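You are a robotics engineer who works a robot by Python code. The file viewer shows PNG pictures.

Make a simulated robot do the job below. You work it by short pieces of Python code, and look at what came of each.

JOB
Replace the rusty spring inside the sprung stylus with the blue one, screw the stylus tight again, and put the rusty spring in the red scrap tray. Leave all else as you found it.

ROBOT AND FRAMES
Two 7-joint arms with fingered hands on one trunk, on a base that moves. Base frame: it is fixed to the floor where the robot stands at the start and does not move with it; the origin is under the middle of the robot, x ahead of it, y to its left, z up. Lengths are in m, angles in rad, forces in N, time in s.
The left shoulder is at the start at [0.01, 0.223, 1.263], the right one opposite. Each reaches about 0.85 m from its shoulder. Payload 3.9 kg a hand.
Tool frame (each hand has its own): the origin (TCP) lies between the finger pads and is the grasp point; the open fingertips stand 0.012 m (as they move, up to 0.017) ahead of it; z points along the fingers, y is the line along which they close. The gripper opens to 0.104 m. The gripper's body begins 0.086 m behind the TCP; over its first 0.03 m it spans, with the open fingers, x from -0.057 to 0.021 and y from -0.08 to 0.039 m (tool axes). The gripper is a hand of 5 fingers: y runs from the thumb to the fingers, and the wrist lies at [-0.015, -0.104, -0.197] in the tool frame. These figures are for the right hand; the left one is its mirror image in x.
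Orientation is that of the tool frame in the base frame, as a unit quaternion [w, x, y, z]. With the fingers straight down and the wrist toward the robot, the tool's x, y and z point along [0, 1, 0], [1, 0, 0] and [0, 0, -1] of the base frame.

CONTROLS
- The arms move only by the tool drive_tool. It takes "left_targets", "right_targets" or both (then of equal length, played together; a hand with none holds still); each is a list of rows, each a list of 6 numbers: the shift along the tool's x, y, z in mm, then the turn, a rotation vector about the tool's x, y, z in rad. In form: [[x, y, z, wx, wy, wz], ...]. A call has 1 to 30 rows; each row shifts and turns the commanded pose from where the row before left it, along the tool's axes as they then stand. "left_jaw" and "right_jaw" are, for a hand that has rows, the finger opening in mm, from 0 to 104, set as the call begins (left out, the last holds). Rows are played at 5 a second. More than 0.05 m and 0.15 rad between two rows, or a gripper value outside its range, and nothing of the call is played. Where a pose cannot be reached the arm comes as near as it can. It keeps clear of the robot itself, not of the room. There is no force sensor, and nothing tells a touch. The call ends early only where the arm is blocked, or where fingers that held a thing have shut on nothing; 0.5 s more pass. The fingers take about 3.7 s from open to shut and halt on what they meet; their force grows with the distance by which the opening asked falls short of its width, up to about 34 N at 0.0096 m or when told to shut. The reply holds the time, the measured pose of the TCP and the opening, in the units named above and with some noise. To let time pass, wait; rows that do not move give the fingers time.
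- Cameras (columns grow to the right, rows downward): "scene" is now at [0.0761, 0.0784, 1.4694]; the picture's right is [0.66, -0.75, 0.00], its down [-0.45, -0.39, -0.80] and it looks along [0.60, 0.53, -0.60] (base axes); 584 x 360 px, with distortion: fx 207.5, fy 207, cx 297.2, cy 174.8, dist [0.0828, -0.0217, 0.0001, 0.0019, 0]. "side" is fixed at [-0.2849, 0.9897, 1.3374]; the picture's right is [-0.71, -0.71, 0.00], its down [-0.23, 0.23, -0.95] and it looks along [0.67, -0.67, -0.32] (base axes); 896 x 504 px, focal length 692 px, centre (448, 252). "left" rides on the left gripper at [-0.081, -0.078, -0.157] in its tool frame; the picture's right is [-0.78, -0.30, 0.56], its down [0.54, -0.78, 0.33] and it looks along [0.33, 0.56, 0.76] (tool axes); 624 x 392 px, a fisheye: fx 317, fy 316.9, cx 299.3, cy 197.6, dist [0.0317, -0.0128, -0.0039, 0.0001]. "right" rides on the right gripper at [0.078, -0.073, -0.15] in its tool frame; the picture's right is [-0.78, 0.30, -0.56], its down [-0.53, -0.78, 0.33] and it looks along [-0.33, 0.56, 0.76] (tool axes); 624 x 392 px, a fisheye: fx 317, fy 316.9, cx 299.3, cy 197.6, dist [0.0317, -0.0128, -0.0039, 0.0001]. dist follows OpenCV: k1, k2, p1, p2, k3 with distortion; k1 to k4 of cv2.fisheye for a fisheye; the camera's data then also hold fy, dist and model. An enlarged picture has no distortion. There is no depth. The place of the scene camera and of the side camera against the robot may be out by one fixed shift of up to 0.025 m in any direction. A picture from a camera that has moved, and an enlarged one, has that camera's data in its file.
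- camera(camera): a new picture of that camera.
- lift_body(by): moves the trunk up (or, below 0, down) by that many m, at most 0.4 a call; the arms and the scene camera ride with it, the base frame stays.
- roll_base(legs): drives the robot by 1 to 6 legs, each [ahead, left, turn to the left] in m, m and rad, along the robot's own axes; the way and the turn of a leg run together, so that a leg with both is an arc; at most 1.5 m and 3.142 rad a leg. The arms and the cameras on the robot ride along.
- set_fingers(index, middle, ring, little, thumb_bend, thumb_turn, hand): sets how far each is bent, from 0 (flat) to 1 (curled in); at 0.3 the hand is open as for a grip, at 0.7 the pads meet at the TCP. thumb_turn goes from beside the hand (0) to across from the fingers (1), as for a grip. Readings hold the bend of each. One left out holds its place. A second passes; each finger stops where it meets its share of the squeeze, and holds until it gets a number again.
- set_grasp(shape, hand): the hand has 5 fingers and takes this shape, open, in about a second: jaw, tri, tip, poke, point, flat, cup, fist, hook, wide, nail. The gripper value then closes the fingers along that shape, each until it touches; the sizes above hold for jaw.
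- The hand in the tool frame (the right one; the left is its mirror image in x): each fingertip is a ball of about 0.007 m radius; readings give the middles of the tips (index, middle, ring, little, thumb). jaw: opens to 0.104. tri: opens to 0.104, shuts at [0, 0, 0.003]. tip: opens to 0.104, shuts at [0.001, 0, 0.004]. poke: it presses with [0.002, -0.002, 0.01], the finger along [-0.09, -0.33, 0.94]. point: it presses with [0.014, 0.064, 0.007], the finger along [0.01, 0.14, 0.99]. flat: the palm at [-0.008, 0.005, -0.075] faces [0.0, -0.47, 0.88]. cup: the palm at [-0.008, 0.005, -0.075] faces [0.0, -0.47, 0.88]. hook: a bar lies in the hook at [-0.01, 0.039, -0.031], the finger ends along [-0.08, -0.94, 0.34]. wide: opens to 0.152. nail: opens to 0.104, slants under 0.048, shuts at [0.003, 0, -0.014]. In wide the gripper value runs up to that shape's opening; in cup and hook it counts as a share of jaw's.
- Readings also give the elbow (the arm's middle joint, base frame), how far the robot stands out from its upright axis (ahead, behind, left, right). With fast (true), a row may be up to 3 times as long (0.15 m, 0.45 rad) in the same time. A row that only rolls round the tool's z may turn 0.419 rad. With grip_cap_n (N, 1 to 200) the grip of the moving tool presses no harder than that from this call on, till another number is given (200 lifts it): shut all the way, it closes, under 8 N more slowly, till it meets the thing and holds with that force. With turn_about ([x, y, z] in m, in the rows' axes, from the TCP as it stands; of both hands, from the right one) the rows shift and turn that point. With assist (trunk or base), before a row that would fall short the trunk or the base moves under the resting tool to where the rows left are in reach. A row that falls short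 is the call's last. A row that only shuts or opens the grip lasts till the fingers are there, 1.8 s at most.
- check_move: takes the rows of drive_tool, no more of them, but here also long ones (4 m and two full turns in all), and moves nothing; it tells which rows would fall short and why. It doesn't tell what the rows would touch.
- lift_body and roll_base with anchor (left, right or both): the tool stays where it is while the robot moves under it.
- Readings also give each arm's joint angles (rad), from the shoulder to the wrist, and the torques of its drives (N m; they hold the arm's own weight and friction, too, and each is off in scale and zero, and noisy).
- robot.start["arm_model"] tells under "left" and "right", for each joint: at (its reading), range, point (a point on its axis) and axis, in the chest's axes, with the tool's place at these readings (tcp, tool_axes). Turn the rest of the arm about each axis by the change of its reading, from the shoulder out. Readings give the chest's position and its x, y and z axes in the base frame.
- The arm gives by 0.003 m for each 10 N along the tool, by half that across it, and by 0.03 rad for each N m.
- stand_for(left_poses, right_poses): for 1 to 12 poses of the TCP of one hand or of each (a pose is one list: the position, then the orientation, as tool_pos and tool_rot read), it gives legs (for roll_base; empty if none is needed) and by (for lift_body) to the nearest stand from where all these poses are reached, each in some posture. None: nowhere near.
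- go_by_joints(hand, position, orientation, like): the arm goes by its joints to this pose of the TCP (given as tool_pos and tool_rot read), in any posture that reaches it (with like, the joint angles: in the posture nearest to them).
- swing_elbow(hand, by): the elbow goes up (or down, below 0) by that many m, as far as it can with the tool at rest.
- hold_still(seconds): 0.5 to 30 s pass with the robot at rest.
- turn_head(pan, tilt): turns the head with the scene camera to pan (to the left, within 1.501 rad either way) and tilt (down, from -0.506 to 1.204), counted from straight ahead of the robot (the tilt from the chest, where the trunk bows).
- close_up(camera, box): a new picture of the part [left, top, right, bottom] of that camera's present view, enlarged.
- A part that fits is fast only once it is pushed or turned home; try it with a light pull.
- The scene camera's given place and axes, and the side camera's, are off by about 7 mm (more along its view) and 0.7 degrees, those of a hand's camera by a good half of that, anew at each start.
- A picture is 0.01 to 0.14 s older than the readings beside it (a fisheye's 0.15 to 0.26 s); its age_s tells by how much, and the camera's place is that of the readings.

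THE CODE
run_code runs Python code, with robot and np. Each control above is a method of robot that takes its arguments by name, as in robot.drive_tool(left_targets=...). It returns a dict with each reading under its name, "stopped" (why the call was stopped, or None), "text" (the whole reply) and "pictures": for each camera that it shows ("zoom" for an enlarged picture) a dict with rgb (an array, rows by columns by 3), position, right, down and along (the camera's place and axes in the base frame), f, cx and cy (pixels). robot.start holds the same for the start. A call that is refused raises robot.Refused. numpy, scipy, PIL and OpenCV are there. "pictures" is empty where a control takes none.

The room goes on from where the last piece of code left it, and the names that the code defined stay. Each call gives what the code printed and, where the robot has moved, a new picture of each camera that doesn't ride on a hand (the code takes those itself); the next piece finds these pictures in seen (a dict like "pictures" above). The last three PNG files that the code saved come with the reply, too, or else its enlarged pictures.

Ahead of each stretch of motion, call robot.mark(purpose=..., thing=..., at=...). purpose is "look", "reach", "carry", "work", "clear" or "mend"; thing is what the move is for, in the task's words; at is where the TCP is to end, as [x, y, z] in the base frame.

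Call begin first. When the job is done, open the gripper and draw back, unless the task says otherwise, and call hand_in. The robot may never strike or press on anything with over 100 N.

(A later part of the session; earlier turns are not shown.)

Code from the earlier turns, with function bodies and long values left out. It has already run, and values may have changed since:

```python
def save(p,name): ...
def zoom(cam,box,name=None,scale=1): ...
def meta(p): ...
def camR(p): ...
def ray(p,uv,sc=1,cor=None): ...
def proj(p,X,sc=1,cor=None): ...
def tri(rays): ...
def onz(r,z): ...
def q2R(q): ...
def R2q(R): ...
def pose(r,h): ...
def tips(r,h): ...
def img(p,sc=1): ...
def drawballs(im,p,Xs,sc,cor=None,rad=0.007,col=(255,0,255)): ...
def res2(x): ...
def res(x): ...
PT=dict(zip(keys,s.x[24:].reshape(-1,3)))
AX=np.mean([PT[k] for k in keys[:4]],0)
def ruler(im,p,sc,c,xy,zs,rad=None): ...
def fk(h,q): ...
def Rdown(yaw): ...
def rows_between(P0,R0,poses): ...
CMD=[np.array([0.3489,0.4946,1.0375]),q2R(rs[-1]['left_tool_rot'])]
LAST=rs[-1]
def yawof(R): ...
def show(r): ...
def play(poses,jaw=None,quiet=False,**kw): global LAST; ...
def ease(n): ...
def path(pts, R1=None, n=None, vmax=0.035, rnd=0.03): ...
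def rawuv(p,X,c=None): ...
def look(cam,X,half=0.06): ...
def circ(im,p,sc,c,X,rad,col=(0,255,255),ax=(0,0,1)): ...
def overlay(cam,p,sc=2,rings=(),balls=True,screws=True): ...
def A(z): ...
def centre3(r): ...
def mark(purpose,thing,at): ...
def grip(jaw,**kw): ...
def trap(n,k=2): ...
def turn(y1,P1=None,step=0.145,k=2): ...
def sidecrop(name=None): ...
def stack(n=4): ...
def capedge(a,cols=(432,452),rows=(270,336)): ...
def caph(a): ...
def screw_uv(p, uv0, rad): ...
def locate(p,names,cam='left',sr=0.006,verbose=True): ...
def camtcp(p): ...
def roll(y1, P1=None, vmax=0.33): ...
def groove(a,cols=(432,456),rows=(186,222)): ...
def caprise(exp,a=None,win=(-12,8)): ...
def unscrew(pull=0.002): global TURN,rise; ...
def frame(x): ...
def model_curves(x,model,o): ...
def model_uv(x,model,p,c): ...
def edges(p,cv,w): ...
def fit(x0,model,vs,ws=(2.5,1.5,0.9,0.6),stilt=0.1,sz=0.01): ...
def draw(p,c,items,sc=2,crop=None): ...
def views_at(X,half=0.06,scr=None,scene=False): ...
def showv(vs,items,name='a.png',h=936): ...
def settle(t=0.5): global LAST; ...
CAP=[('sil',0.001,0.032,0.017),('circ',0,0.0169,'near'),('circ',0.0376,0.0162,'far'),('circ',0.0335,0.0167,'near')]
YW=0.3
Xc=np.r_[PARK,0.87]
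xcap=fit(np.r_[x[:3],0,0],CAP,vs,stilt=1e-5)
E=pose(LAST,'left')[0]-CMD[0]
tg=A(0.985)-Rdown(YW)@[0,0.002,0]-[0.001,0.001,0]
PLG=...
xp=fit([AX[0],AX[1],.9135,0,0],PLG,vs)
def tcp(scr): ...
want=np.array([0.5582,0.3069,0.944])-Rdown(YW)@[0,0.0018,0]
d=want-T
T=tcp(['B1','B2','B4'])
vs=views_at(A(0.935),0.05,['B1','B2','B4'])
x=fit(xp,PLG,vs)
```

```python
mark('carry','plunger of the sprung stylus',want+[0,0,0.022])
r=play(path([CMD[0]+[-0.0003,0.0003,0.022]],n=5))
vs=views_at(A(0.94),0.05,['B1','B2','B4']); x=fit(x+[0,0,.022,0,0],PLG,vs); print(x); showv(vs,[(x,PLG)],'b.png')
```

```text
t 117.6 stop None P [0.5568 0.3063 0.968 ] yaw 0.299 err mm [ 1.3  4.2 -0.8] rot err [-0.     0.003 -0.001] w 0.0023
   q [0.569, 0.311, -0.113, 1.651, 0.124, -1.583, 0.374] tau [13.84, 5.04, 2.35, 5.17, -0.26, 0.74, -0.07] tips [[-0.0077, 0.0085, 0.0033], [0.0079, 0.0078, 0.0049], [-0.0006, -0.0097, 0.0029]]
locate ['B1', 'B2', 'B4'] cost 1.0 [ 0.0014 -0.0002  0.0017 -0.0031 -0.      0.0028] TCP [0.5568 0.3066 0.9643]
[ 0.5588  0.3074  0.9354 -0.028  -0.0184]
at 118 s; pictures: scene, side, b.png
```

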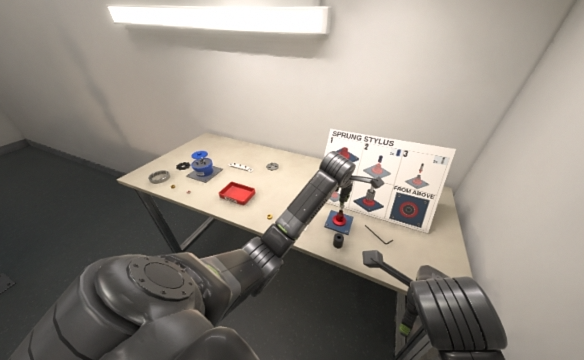

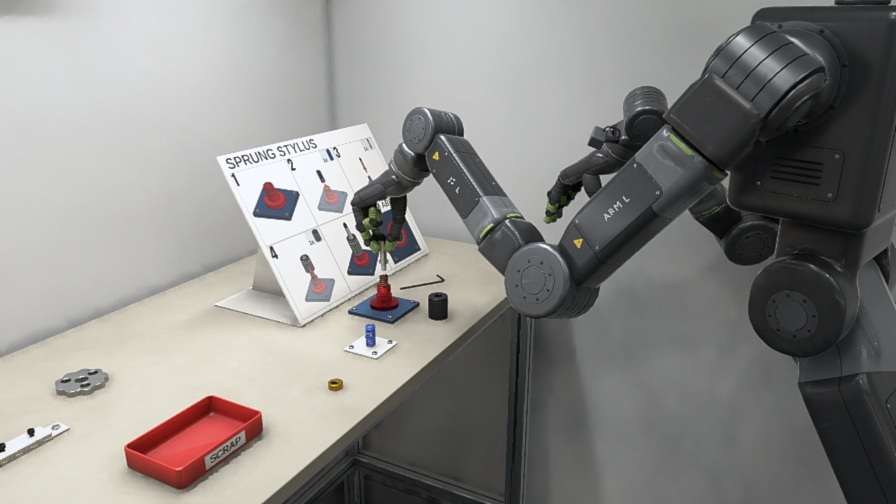

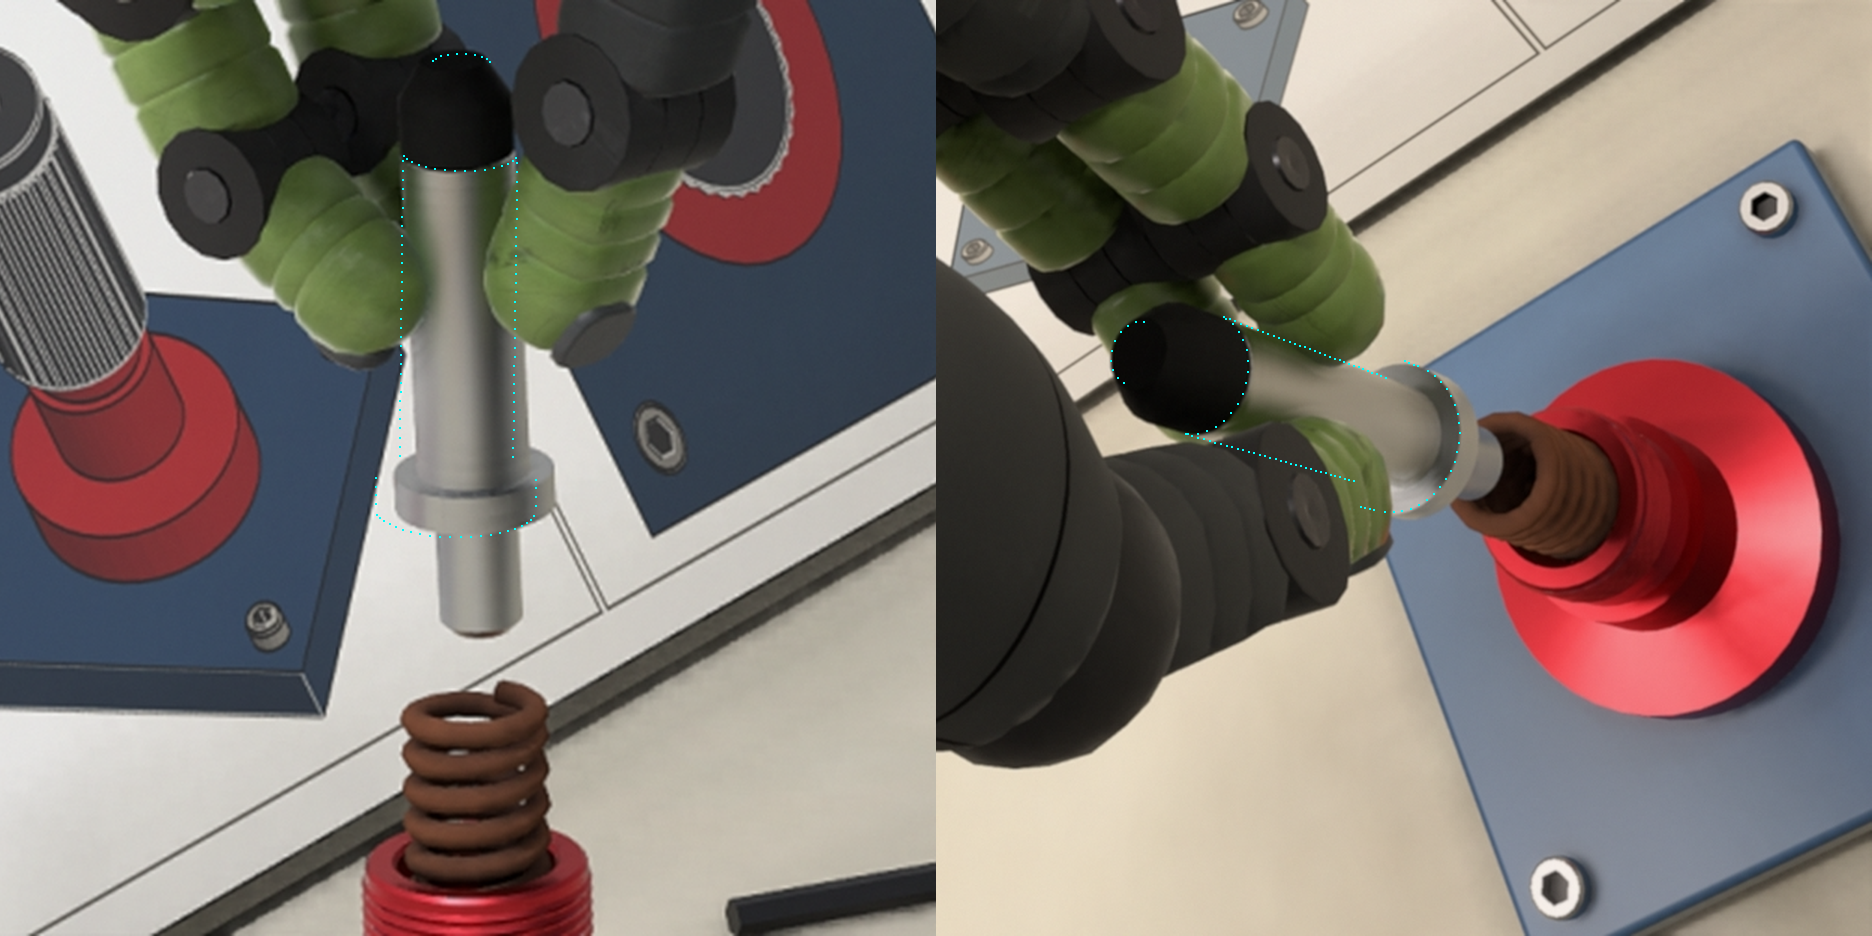

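```python
PLG=[('sil',0.006,0.039,0.006),('sil',0.0005,0.0035,0.0085),('circ',0,0.0085,'near'),('circ',0.004,0.0085,'all'),('circ',0.040,0.006,'near'),('circ',0.050,0.003,'far'),('sil',-0.0108,-0.002,0.0044),('circ',-0.011,0.0044,'near')]
def score(x,model,vs):
    sc=[]
    for p,c in vs:
        k=p['f']/np.linalg.norm(x[:3]-p['position'])/1000; cv=model_uv(x,model,p,c); e=edges(p,cv,max(2,0.5*k))
        d=((np.vstack(cv)-e[0])*e[1]).sum(1)/k; sc.append((e[2]*np.exp(-0.5*(d/0.2)**2)).mean())
    return np.mean(sc)
rng=np.random.default_rng(0)
def mfit(x0,model,vs,n=14,sp=0.001,stl=0.03,**kw):
    out=[]
    for i in range(n):
        xi=np.array(x0,float)+(i>0)*rng.normal(size=5)*[sp,sp,sp*.7,stl,stl]
        xi=fit(xi,model,vs,ws=(1.5,1.0,0.6,0.5),**kw); out.append((score(xi,model,vs),xi))
    out.sort(key=lambda t:-t[0]); print('fit',[('%.2f'%a,b) for a,b in out[:2]]); return out[0][1]
x=mfit([0.5583,0.3058,.9354,0,0.01],PLG,vs); showv(vs,[(x,PLG)],'b.png',700)
goal=np.r_[xcap[:2],0.888+0.018]; d=goal-x[:3]
mark('carry','plunger of the sprung stylus',np.r_[xcap[:2],0.9185])
r=play(path([CMD[0]+[d[0],d[1],0.002],CMD[0]+d],rnd=0.025,n=9))
settle()
vs=views_at(goal,0.05,['B1','B2','W2'])
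x=mfit(np.r_[goal,x[3:]],PLG,vs); xcap=mfit(xcap,CAP,vs,n=5,stl=0,stilt=1e-5); showv(vs,[(x,PLG),(xcap,CAP)])
```

```text
fit [('0.37', array([0.5578, 0.3056, 0.9357, 0.0012, 0.0324])), ('0.36', array([0.5578, 0.3056, 0.9357, 0.0016, 0.0323]))]
t 119.7 stop None P [0.4734 0.2572 0.9372] yaw 0.301 err mm [ 1.8  1.6 -1.9] rot err [0.002 0.003 0.001] w 0.0023
   q [0.316, 0.29, -0.164, 1.977, 0.047, -1.662, 0.489] tau [10.42, 3.33, 1.82, 4.53, -0.43, 0.86, -0.03] tips [[-0.0094, 0.0079, 0.0031], [0.0086, 0.0081, 0.0038], [-0.0003, -0.0099, 0.0038]]
t 120.2 stop None P [0.4735 0.2572 0.9373] yaw 0.301 err mm [ 1.9  1.6 -1.8] rot err [-0.     0.003  0.001] w 0.0023
   q [0.316, 0.29, -0.164, 1.977, 0.047, -1.662, 0.489] tau [11.06, 4.09, 2.18, 4.68, -0.4, 0.7, -0.07] tips [[-0.0094, 0.0079, 0.0031], [0.0086, 0.0081, 0.0038], [-0.0003, -0.0099, 0.0038]]
locate ['B1', 'B2', 'W2'] cost 386.6 [ 0.0023 -0.0046  0.0002 -0.0098 -0.0097  0.0104] TCP [0.4741 0.2562 0.9386]
fit [('0.41', array([ 0.4751,  0.258 ,  0.9065, -0.0024, -0.0088])), ('0.41', array([ 0.4751,  0.258 ,  0.9065, -0.0026, -0.0086]))]
fit [('0.53', array([0.4753, 0.2574, 0.8495, 0.    , 0.    ])), ('0.53', array([0.4753, 0.2574, 0.8495, 0.    , 0.    ]))]
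at 120 s; pictures: scene, side, b.png, a.png
```

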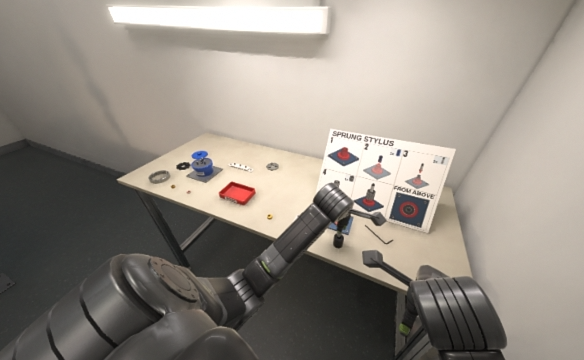

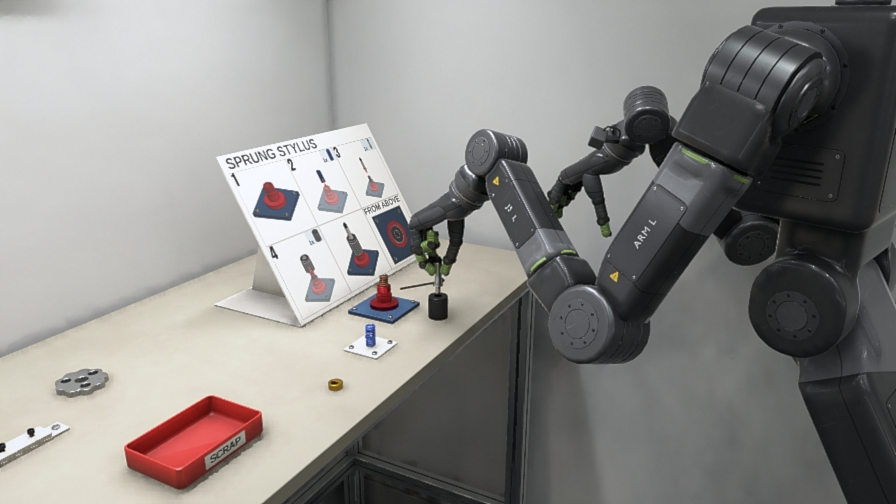

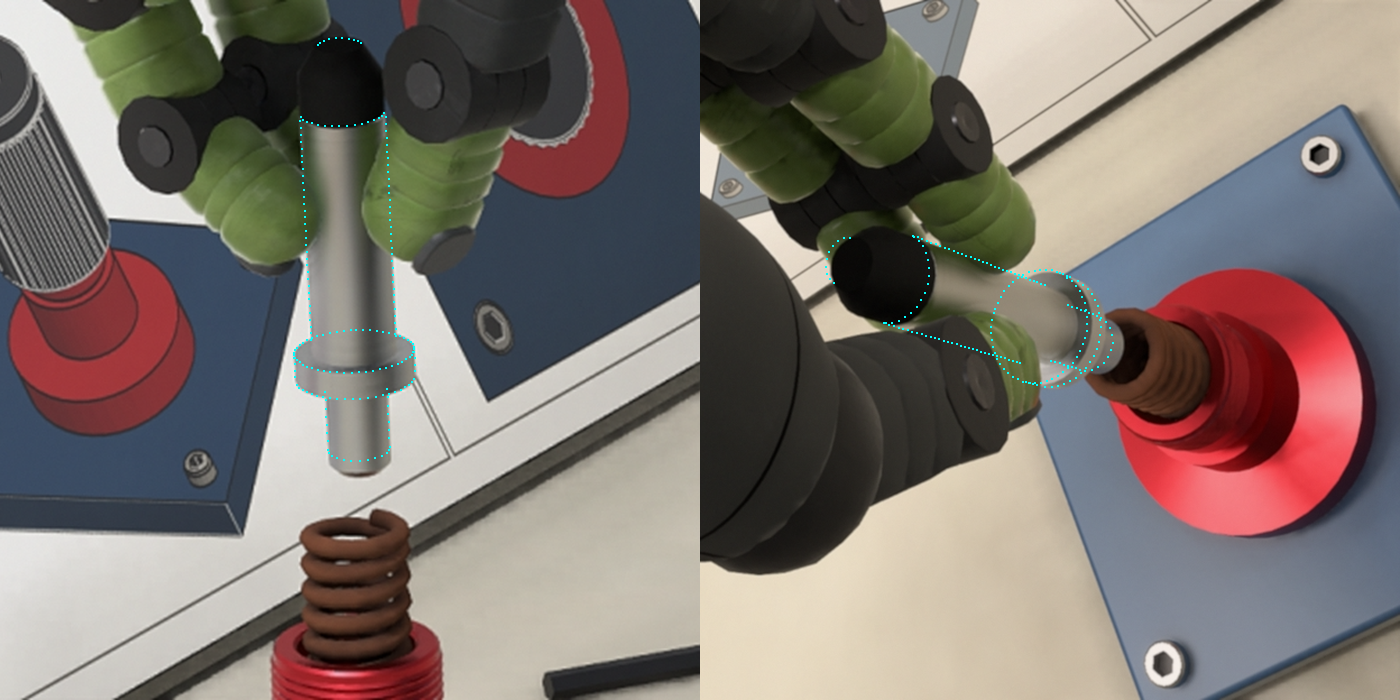

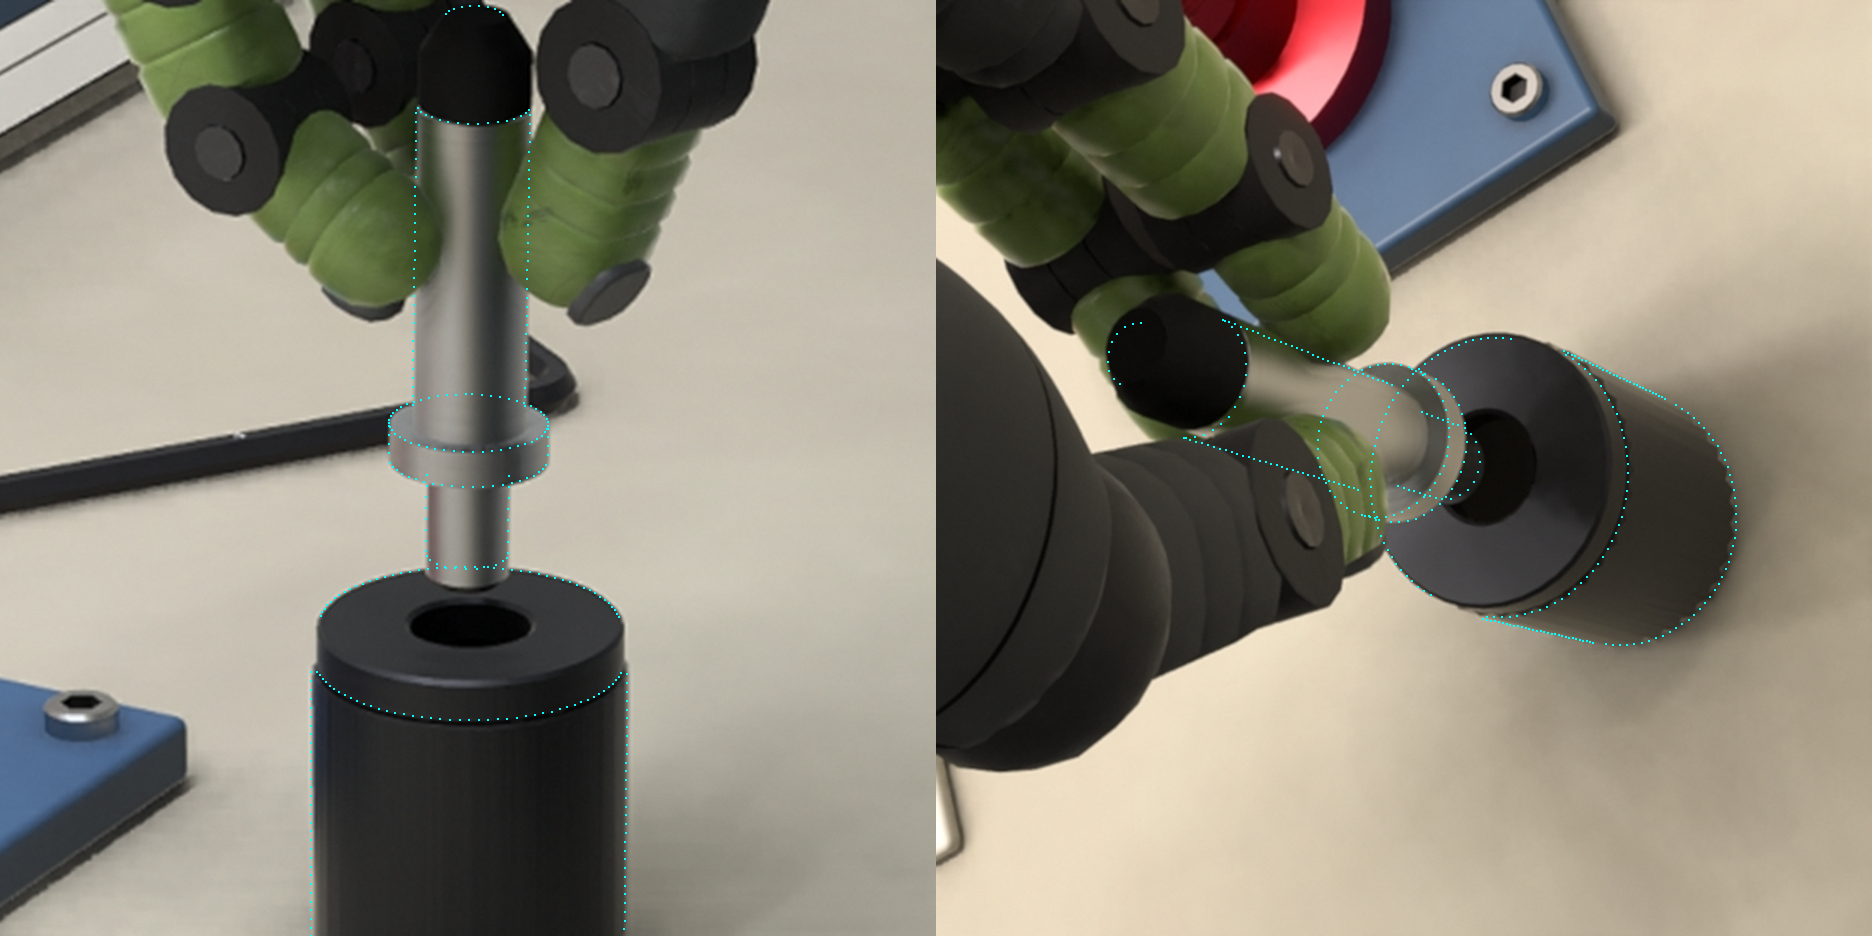

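```python
PLG=[('sil',0.006,0.039,0.006),('sil',0.0005,0.0035,0.0085),('circ',0,0.0085,'near'),('circ',0.004,0.0085,'near'),('circ',0.040,0.006,'near'),('circ',0.050,0.003,'far'),('sil',-0.0128,-0.002,0.0044),('circ',-0.013,0.0044,'near')]
vs=views_at(goal-[0,0,.005],0.06,['B2','W2'])
x=mfit(x,PLG,vs); xcap=mfit(np.r_[0.474,0.259,.8505,0,0],CAP,vs,n=5,stl=0,stilt=1e-5)
d=np.r_[xcap[:2],xcap[2]+0.0376]-x[:3]; print(d)
assert np.linalg.norm(d[:2])<0.002
mark('carry','plunger of the sprung stylus',pose(LAST,'left')[0]+d)
r=play(path([CMD[0]+d],n=6))
vs=views_at(goal-[0,0,.01],0.05,['B2','W2'])
x=mfit(x+np.r_[d,0,0],PLG[:6],vs); xcap=mfit(xcap,CAP,vs,n=5,stl=0,stilt=1e-5); showv(vs,[(x,PLG[:6]),(xcap,CAP)])
```

```text
locate ['B2', 'W2'] cost 0.4 [-0.0012  0.0002 -0.001   0.0003 -0.0012  0.0044] TCP [0.4713 0.258  0.9392]
fit [('0.44', array([ 0.473 ,  0.2599,  0.9075, -0.0063, -0.0143])), ('0.43', array([ 0.4731,  0.2598,  0.9075, -0.0074, -0.0137]))]
fit [('0.70', array([ 0.4735,  0.2589,  0.8505, -0.    ,  0.    ])), ('0.70', array([ 0.4735,  0.2589,  0.8505, -0.    ,  0.    ]))]
[ 0.0004 -0.001  -0.0194]
t 121.7 stop None P [0.4727 0.2562 0.9191] yaw 0.301 err mm [ 0.7  1.5 -0.6] rot err [0.002 0.003 0.001] w 0.0013
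   q [0.283, 0.288, -0.169, 1.95, 0.035, -1.602, 0.497] tau [10.04, 4.14, 2.16, 4.09, -0.31, 0.66, -0.13] tips [[-0.0094, 0.0079, 0.0031], [0.0091, 0.0077, 0.0056], [-0.0003, -0.0099, 0.0038]]
locate ['B2', 'W2'] cost 0.8 [-0.0009 -0.0001 -0.0039 -0.0004 -0.0016  0.0041] TCP [0.4713 0.2579 0.9211]
fit [('0.44', array([0.4725, 0.2586, 0.8884, 0.0126, 0.0203])), ('0.44', array([0.4725, 0.2585, 0.8885, 0.009 , 0.024 ]))]
fit [('0.65', array([ 0.4735,  0.2589,  0.8505, -0.    ,  0.    ])), ('0.65', array([ 0.4735,  0.2589,  0.8505, -0.    ,  0.    ]))]
at 122 s; pictures: scene, side, a.png
```

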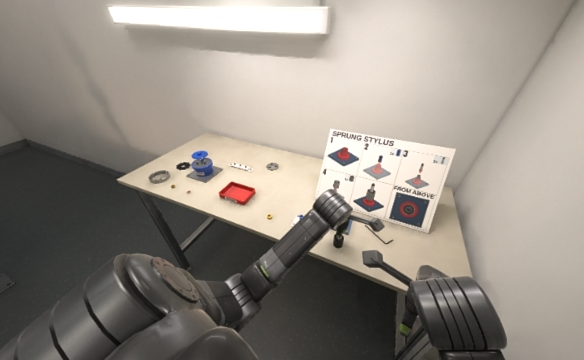

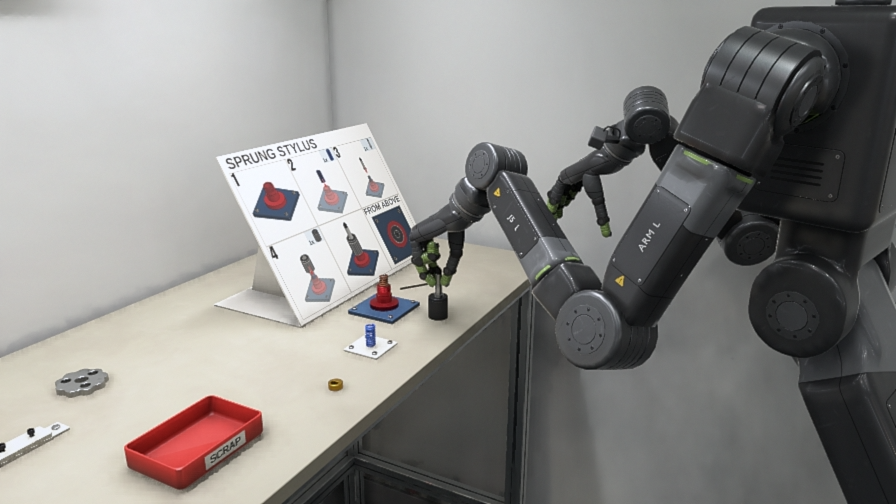

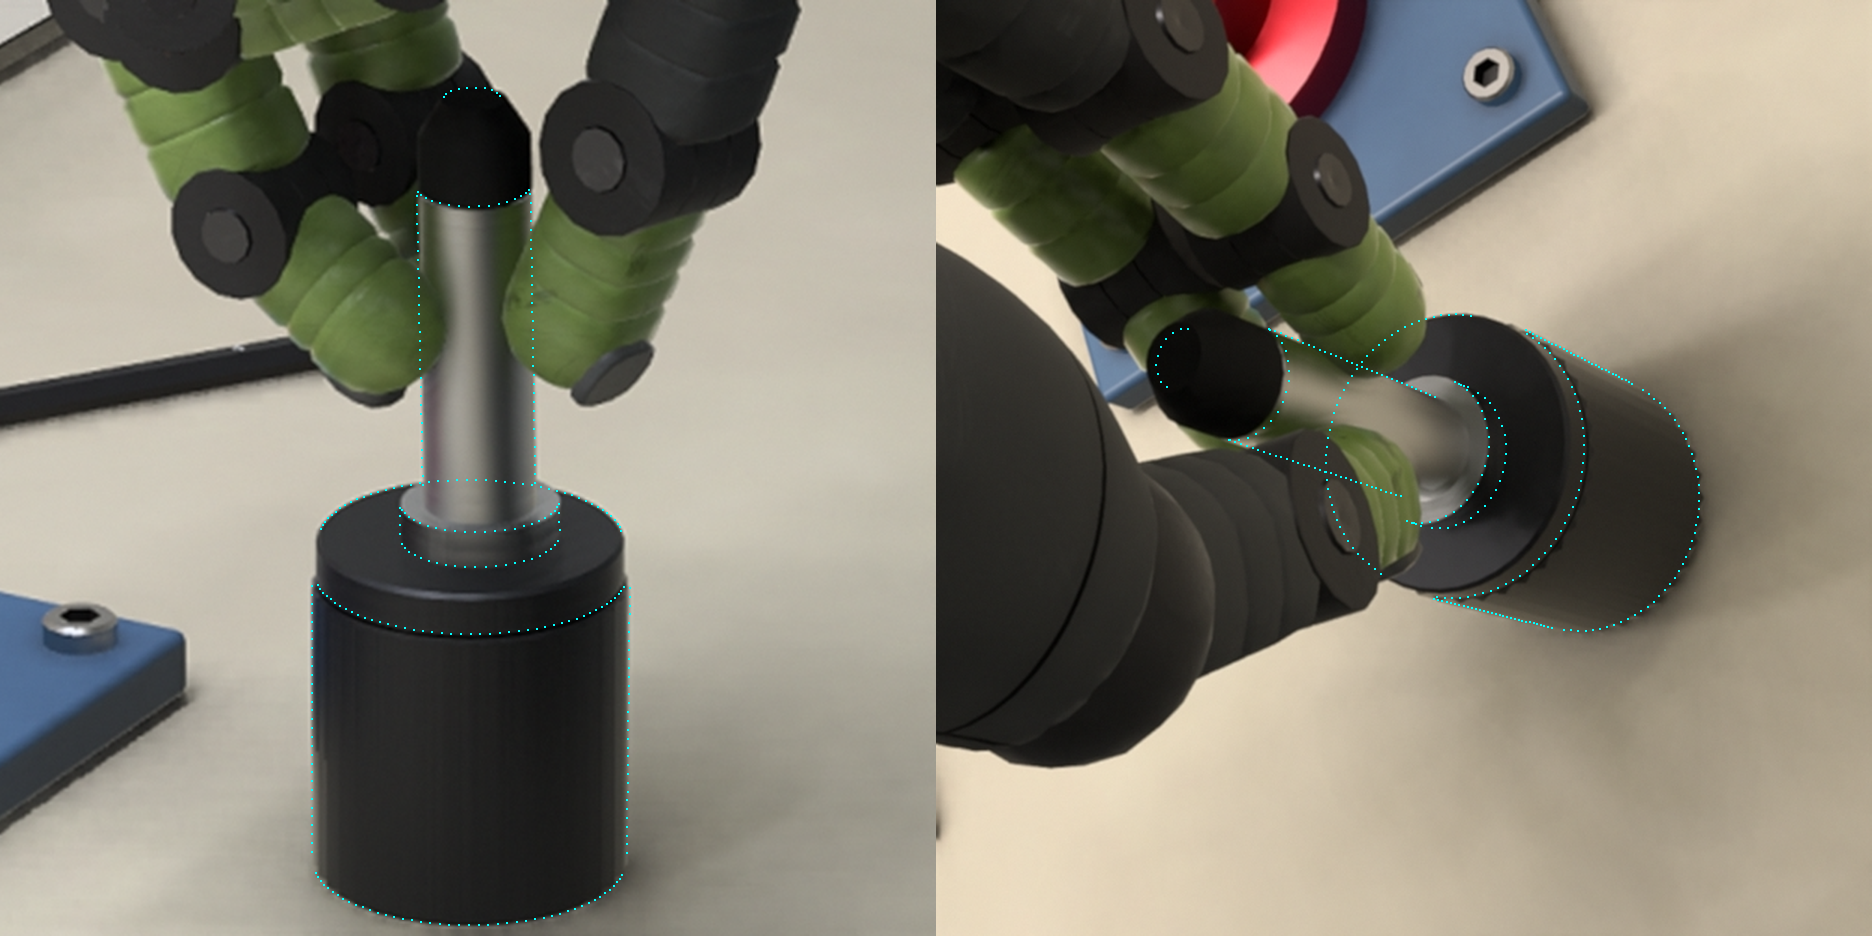

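```python
mark('clear','plunger of the sprung stylus',pose(LAST,'left')[0]+[0,0,0.045])
r=grip(25)
CMD_PLG=CMD[0].copy(); T_PLG=tcp(['B2','W2'])
vs=views_at(goal-[0,0,.01],0.05,['B2','W2']); xpp=mfit(np.r_[x[:3],0,0],PLG[:6],vs); showv(vs,[(xpp,PLG[:6])],'b.png',600)
assert np.linalg.norm(xpp[3:])<0.05
want=A(0.911)-Rdown(YW)@[-0.0003,0.0012,0]
d=want+[0,0,0.022]-T_PLG
mark('reach','rusty spring',want)
r=play(path([CMD[0]+[0,0,0.05],CMD[0]+[d[0],d[1],0.05],CMD[0]+d],rnd=0.02,n=11))
settle()
SPR=[('sil',0.002,0.032,0.0075),('circ',0.0325,0.0077,'all'),('circ',0.0325,0.005,'all')]
vs=views_at(A(0.91),0.04,['B1','B2','B4']); T=tcp(['B1','B2','B4'])
xs=mfit(np.r_[A(0.8795),0,0],[('sil',0.018,0.032,0.0075)]+SPR[1:],vs,stl=0,stilt=1e-4); showv(vs,[(xs,SPR)])
```

```text
t 123.4 stop None P [0.4729 0.2565 0.9186] yaw 0.301 err mm [ 0.9  1.8 -1.1] rot err [0.002 0.003 0.001] w 0.026
   q [0.283, 0.288, -0.169, 1.948, 0.035, -1.6, 0.497] tau [10.19, 3.69, 2.09, 5.28, -0.41, 0.69, -0.13] tips [[-0.0082, 0.0202, 0.004], [0.0089, 0.0197, 0.0039], [0.0006, -0.0204, 0.0039]]
locate ['B2', 'W2'] cost 1.2 [-0.0002  0.     -0.006  -0.0017 -0.0014  0.0007] TCP [0.4702 0.2565 0.9217]
locate ['B2', 'W2'] cost 1.2 [-0.0002  0.     -0.006  -0.0017 -0.0014  0.0007] TCP [0.4702 0.2565 0.9217]
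fit [('0.60', array([ 0.4724,  0.2589,  0.8885, -0.0002,  0.007 ])), ('0.60', array([ 0.4724,  0.2589,  0.8885, -0.0003,  0.007 ]))]
t 126.0 stop None P [0.5604 0.3068 0.9292] yaw 0.301 err mm [ 2.   2.3 -1.8] rot err [-0.     0.003  0.001] w 0.026
   q [0.518, 0.309, -0.12, 1.592, 0.115, -1.473, 0.384] tau [12.88, 4.65, 1.82, 4.84, -0.4, 0.8, 0.0] tips [[-0.0082, 0.0202, 0.004], [0.0089, 0.0197, 0.0039], [0.0006, -0.0204, 0.0039]]
t 126.5 stop None P [0.5603 0.3067 0.9289] yaw 0.301 err mm [ 1.9  2.2 -2.1] rot err [0.002 0.003 0.001] w 0.026
   q [0.518, 0.309, -0.122, 1.592, 0.113, -1.471, 0.384] tau [12.96, 3.81, 2.26, 5.4, -0.33, 0.68, -0.08] tips [[-0.0082, 0.0202, 0.004], [0.0089, 0.0197, 0.0039], [0.0006, -0.0204, 0.0039]]
locate ['B1', 'B2', 'B4'] cost 0.8 [ 0.0007 -0.0017  0.0008 -0.0032 -0.0009  0.0006] TCP [0.5594 0.3084 0.9282]
locate ['B1', 'B2', 'B4'] cost 0.8 [ 0.0007 -0.0017  0.0008 -0.0032 -0.0009  0.0006] TCP [0.5594 0.3084 0.9282]
fit [('0.45', array([0.5582, 0.3056, 0.88  , 0.    , 0.    ])), ('0.45', array([0.5582, 0.3056, 0.88  , 0.    , 0.    ]))]
at 127 s; pictures: scene, side, b.png, a.png
```

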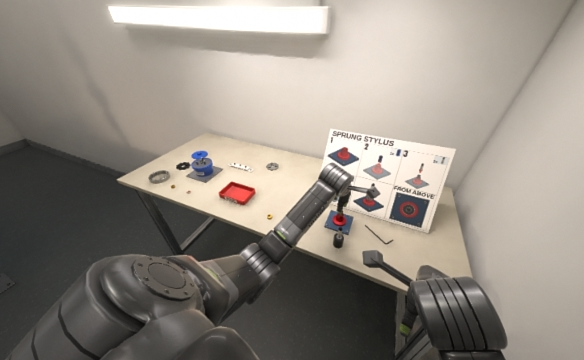

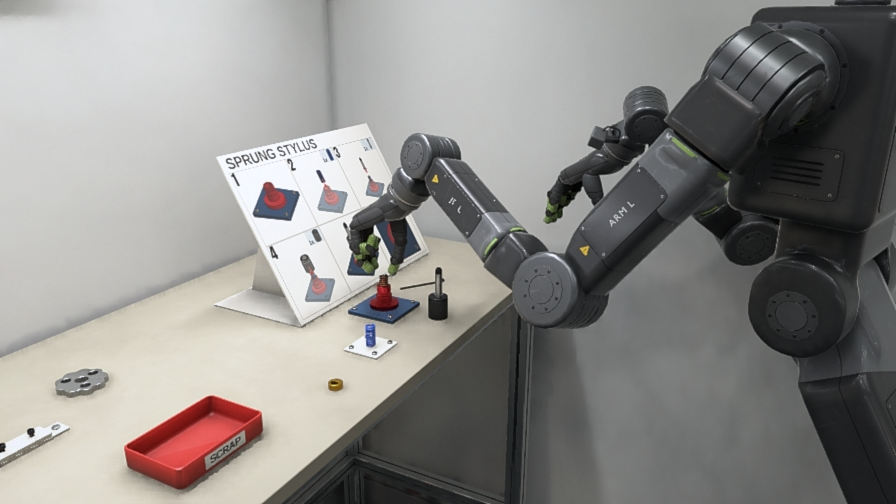

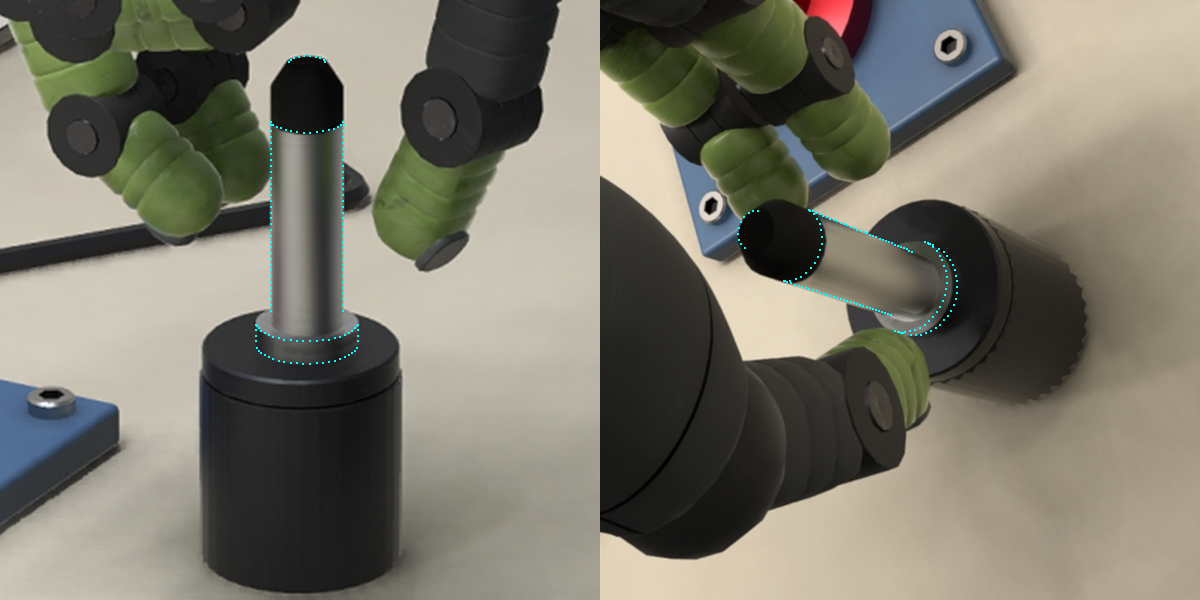

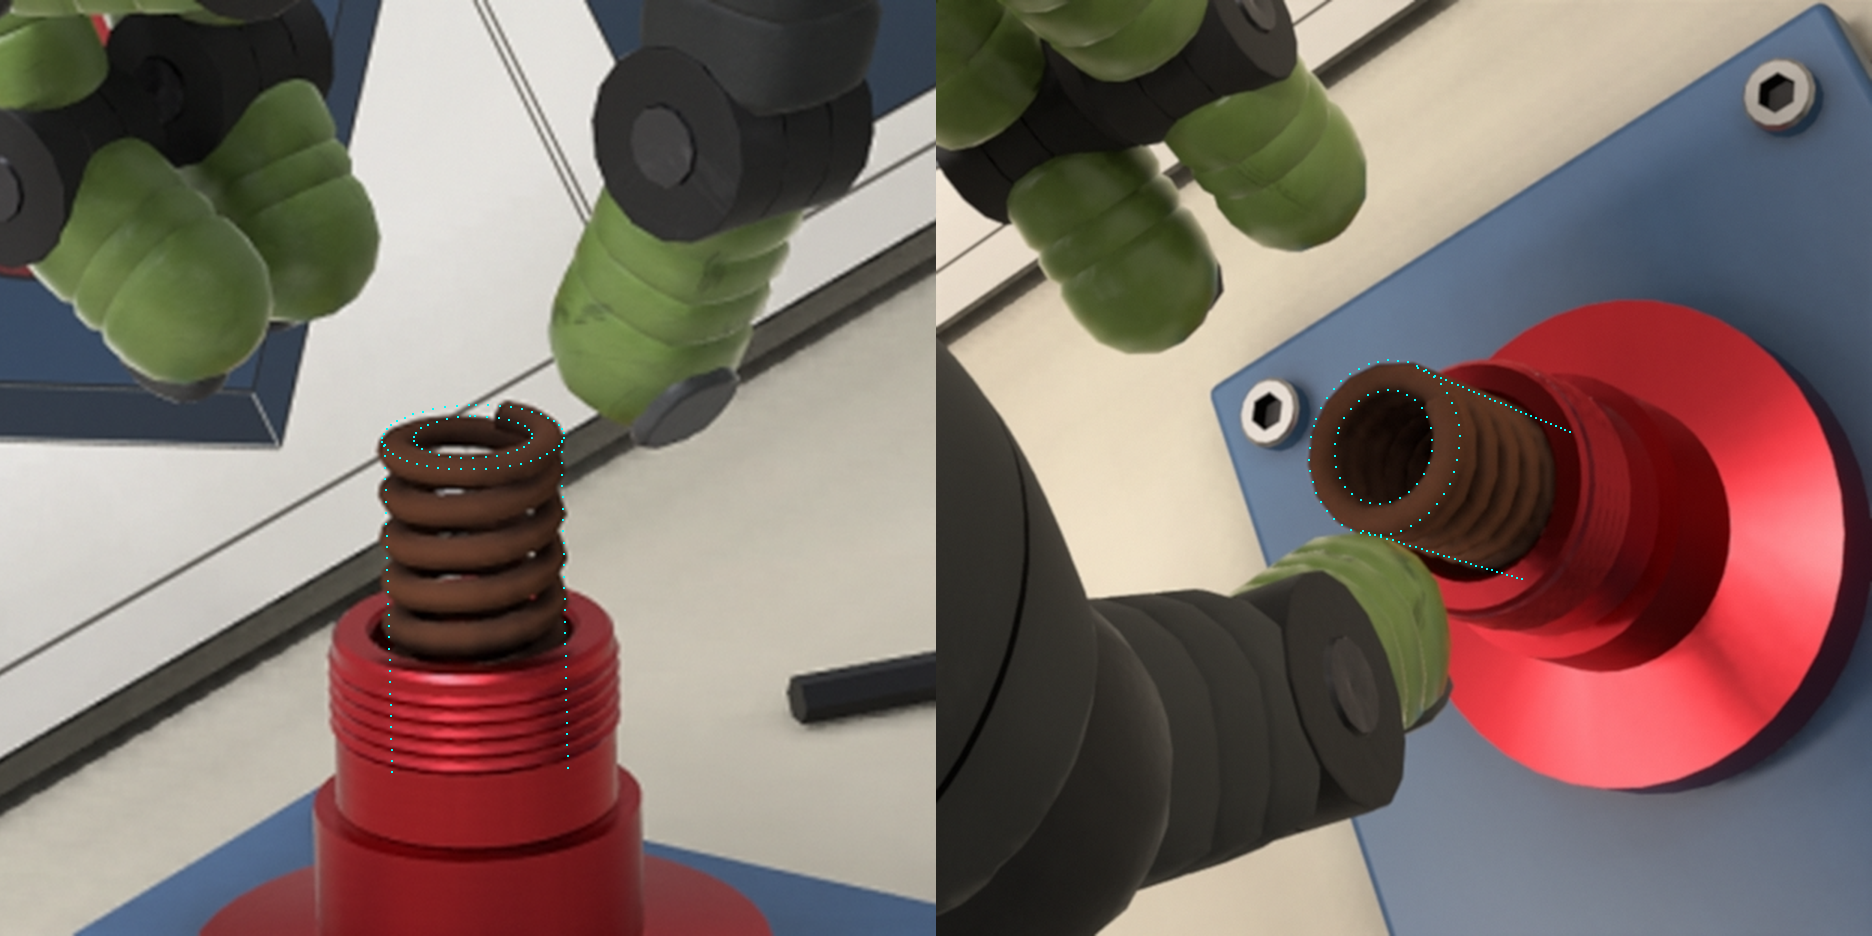

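```python
REF_SPR=vs[0][0]
want=np.array([0.5581,0.3059,0.9112])-Rdown(YW)@[-0.0003,0.0011,0]; d=want-T
mark('reach','rusty spring',want)
r=play(path([CMD[0]+[d[0],d[1],d[2]*0.45],CMD[0]+d],n=4))
T=tcp(['B1','B2','B4']); print(T-want)
assert np.linalg.norm(T-want)<0.0022
r=grip(0,grip_cap_n=7)
T_SPR=tcp(['B1','B2','B4']); CMD_SPR=CMD[0].copy()
vs=views_at(A(0.91),0.04,['B1','B2','B4']); showv(vs,[],'b.png',700)
mark('carry','rusty spring',want+[0,0,0.028])
r=play(path([CMD[0]+[0,0,0.028]],n=6))
vs=views_at(A(0.915),0.04,['B1','B2','B4']); xs=mfit(np.r_[A(0.908),0,0],SPR,vs); showv(vs,[(xs,SPR)])
```

```text
t 127.7 stop None P [0.5583 0.3039 0.9123] yaw 0.301 err mm [ 2.4  2.  -1.7] rot err [0.002 0.003 0.001] w 0.026
   q [0.489, 0.3, -0.126, 1.58, 0.101, -1.433, 0.393] tau [13.44, 5.18, 2.31, 5.08, -0.23, 0.73, -0.12] tips [[-0.0082, 0.0202, 0.004], [0.0089, 0.0197, 0.0039], [0.0006, -0.0204, 0.0039]]
locate ['B1', 'B2', 'B4'] cost 0.5 [ 0.0006  0.0003 -0.0008 -0.0034 -0.0008  0.0014] TCP [0.5567 0.3051 0.9124]
[-0.0003 -0.0008  0.0012]
t 129.3 stop None P [0.5583 0.3042 0.9129] yaw 0.301 err mm [ 2.4  2.3 -1.1] rot err [0.002 0.003 0.001] w 0.0105
   q [0.489, 0.302, -0.126, 1.58, 0.101, -1.433, 0.393] tau [12.99, 4.38, 1.96, 5.06, -0.28, 0.64, -0.1] tips [[-0.0098, 0.0087, 0.0049], [0.0074, 0.0098, 0.0037], [-0.001, -0.0136, 0.0023]]
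locate ['B1', 'B2', 'B4'] cost 0.7 [ 0.0013  0.0006  0.0001 -0.0038 -0.0005  0.0015] TCP [0.5568 0.3055 0.9115]
locate ['B1', 'B2', 'B4'] cost 0.7 [ 0.0013  0.0006  0.0001 -0.0038 -0.0005  0.0015] TCP [0.5568 0.3056 0.9115]
t 131.0 stop None P [0.557  0.3037 0.9414] yaw 0.301 err mm [ 1.1  1.8 -0.6] rot err [0.002 0.003 0.001] w 0.0091
   q [0.525, 0.305, -0.122, 1.621, 0.112, -1.51, 0.386] tau [12.97, 5.03, 2.33, 4.84, -0.24, 0.82, -0.16] tips [[-0.0098, 0.0087, 0.0049], [0.0074, 0.0098, 0.0037], [-0.0007, -0.0135, 0.0026]]
locate ['B1', 'B2', 'B4'] cost 0.7 [ 0.0015  0.0008 -0.001  -0.0036 -0.0001  0.0015] TCP [0.5565 0.3044 0.9393]
fit [('0.30', array([ 0.5571,  0.3052,  0.9088, -0.0424, -0.0272])), ('0.25', array([ 0.5587,  0.3075,  0.9069, -0.0519,  0.0163]))]
at 131 s; pictures: scene, side, b.png, a.png
```

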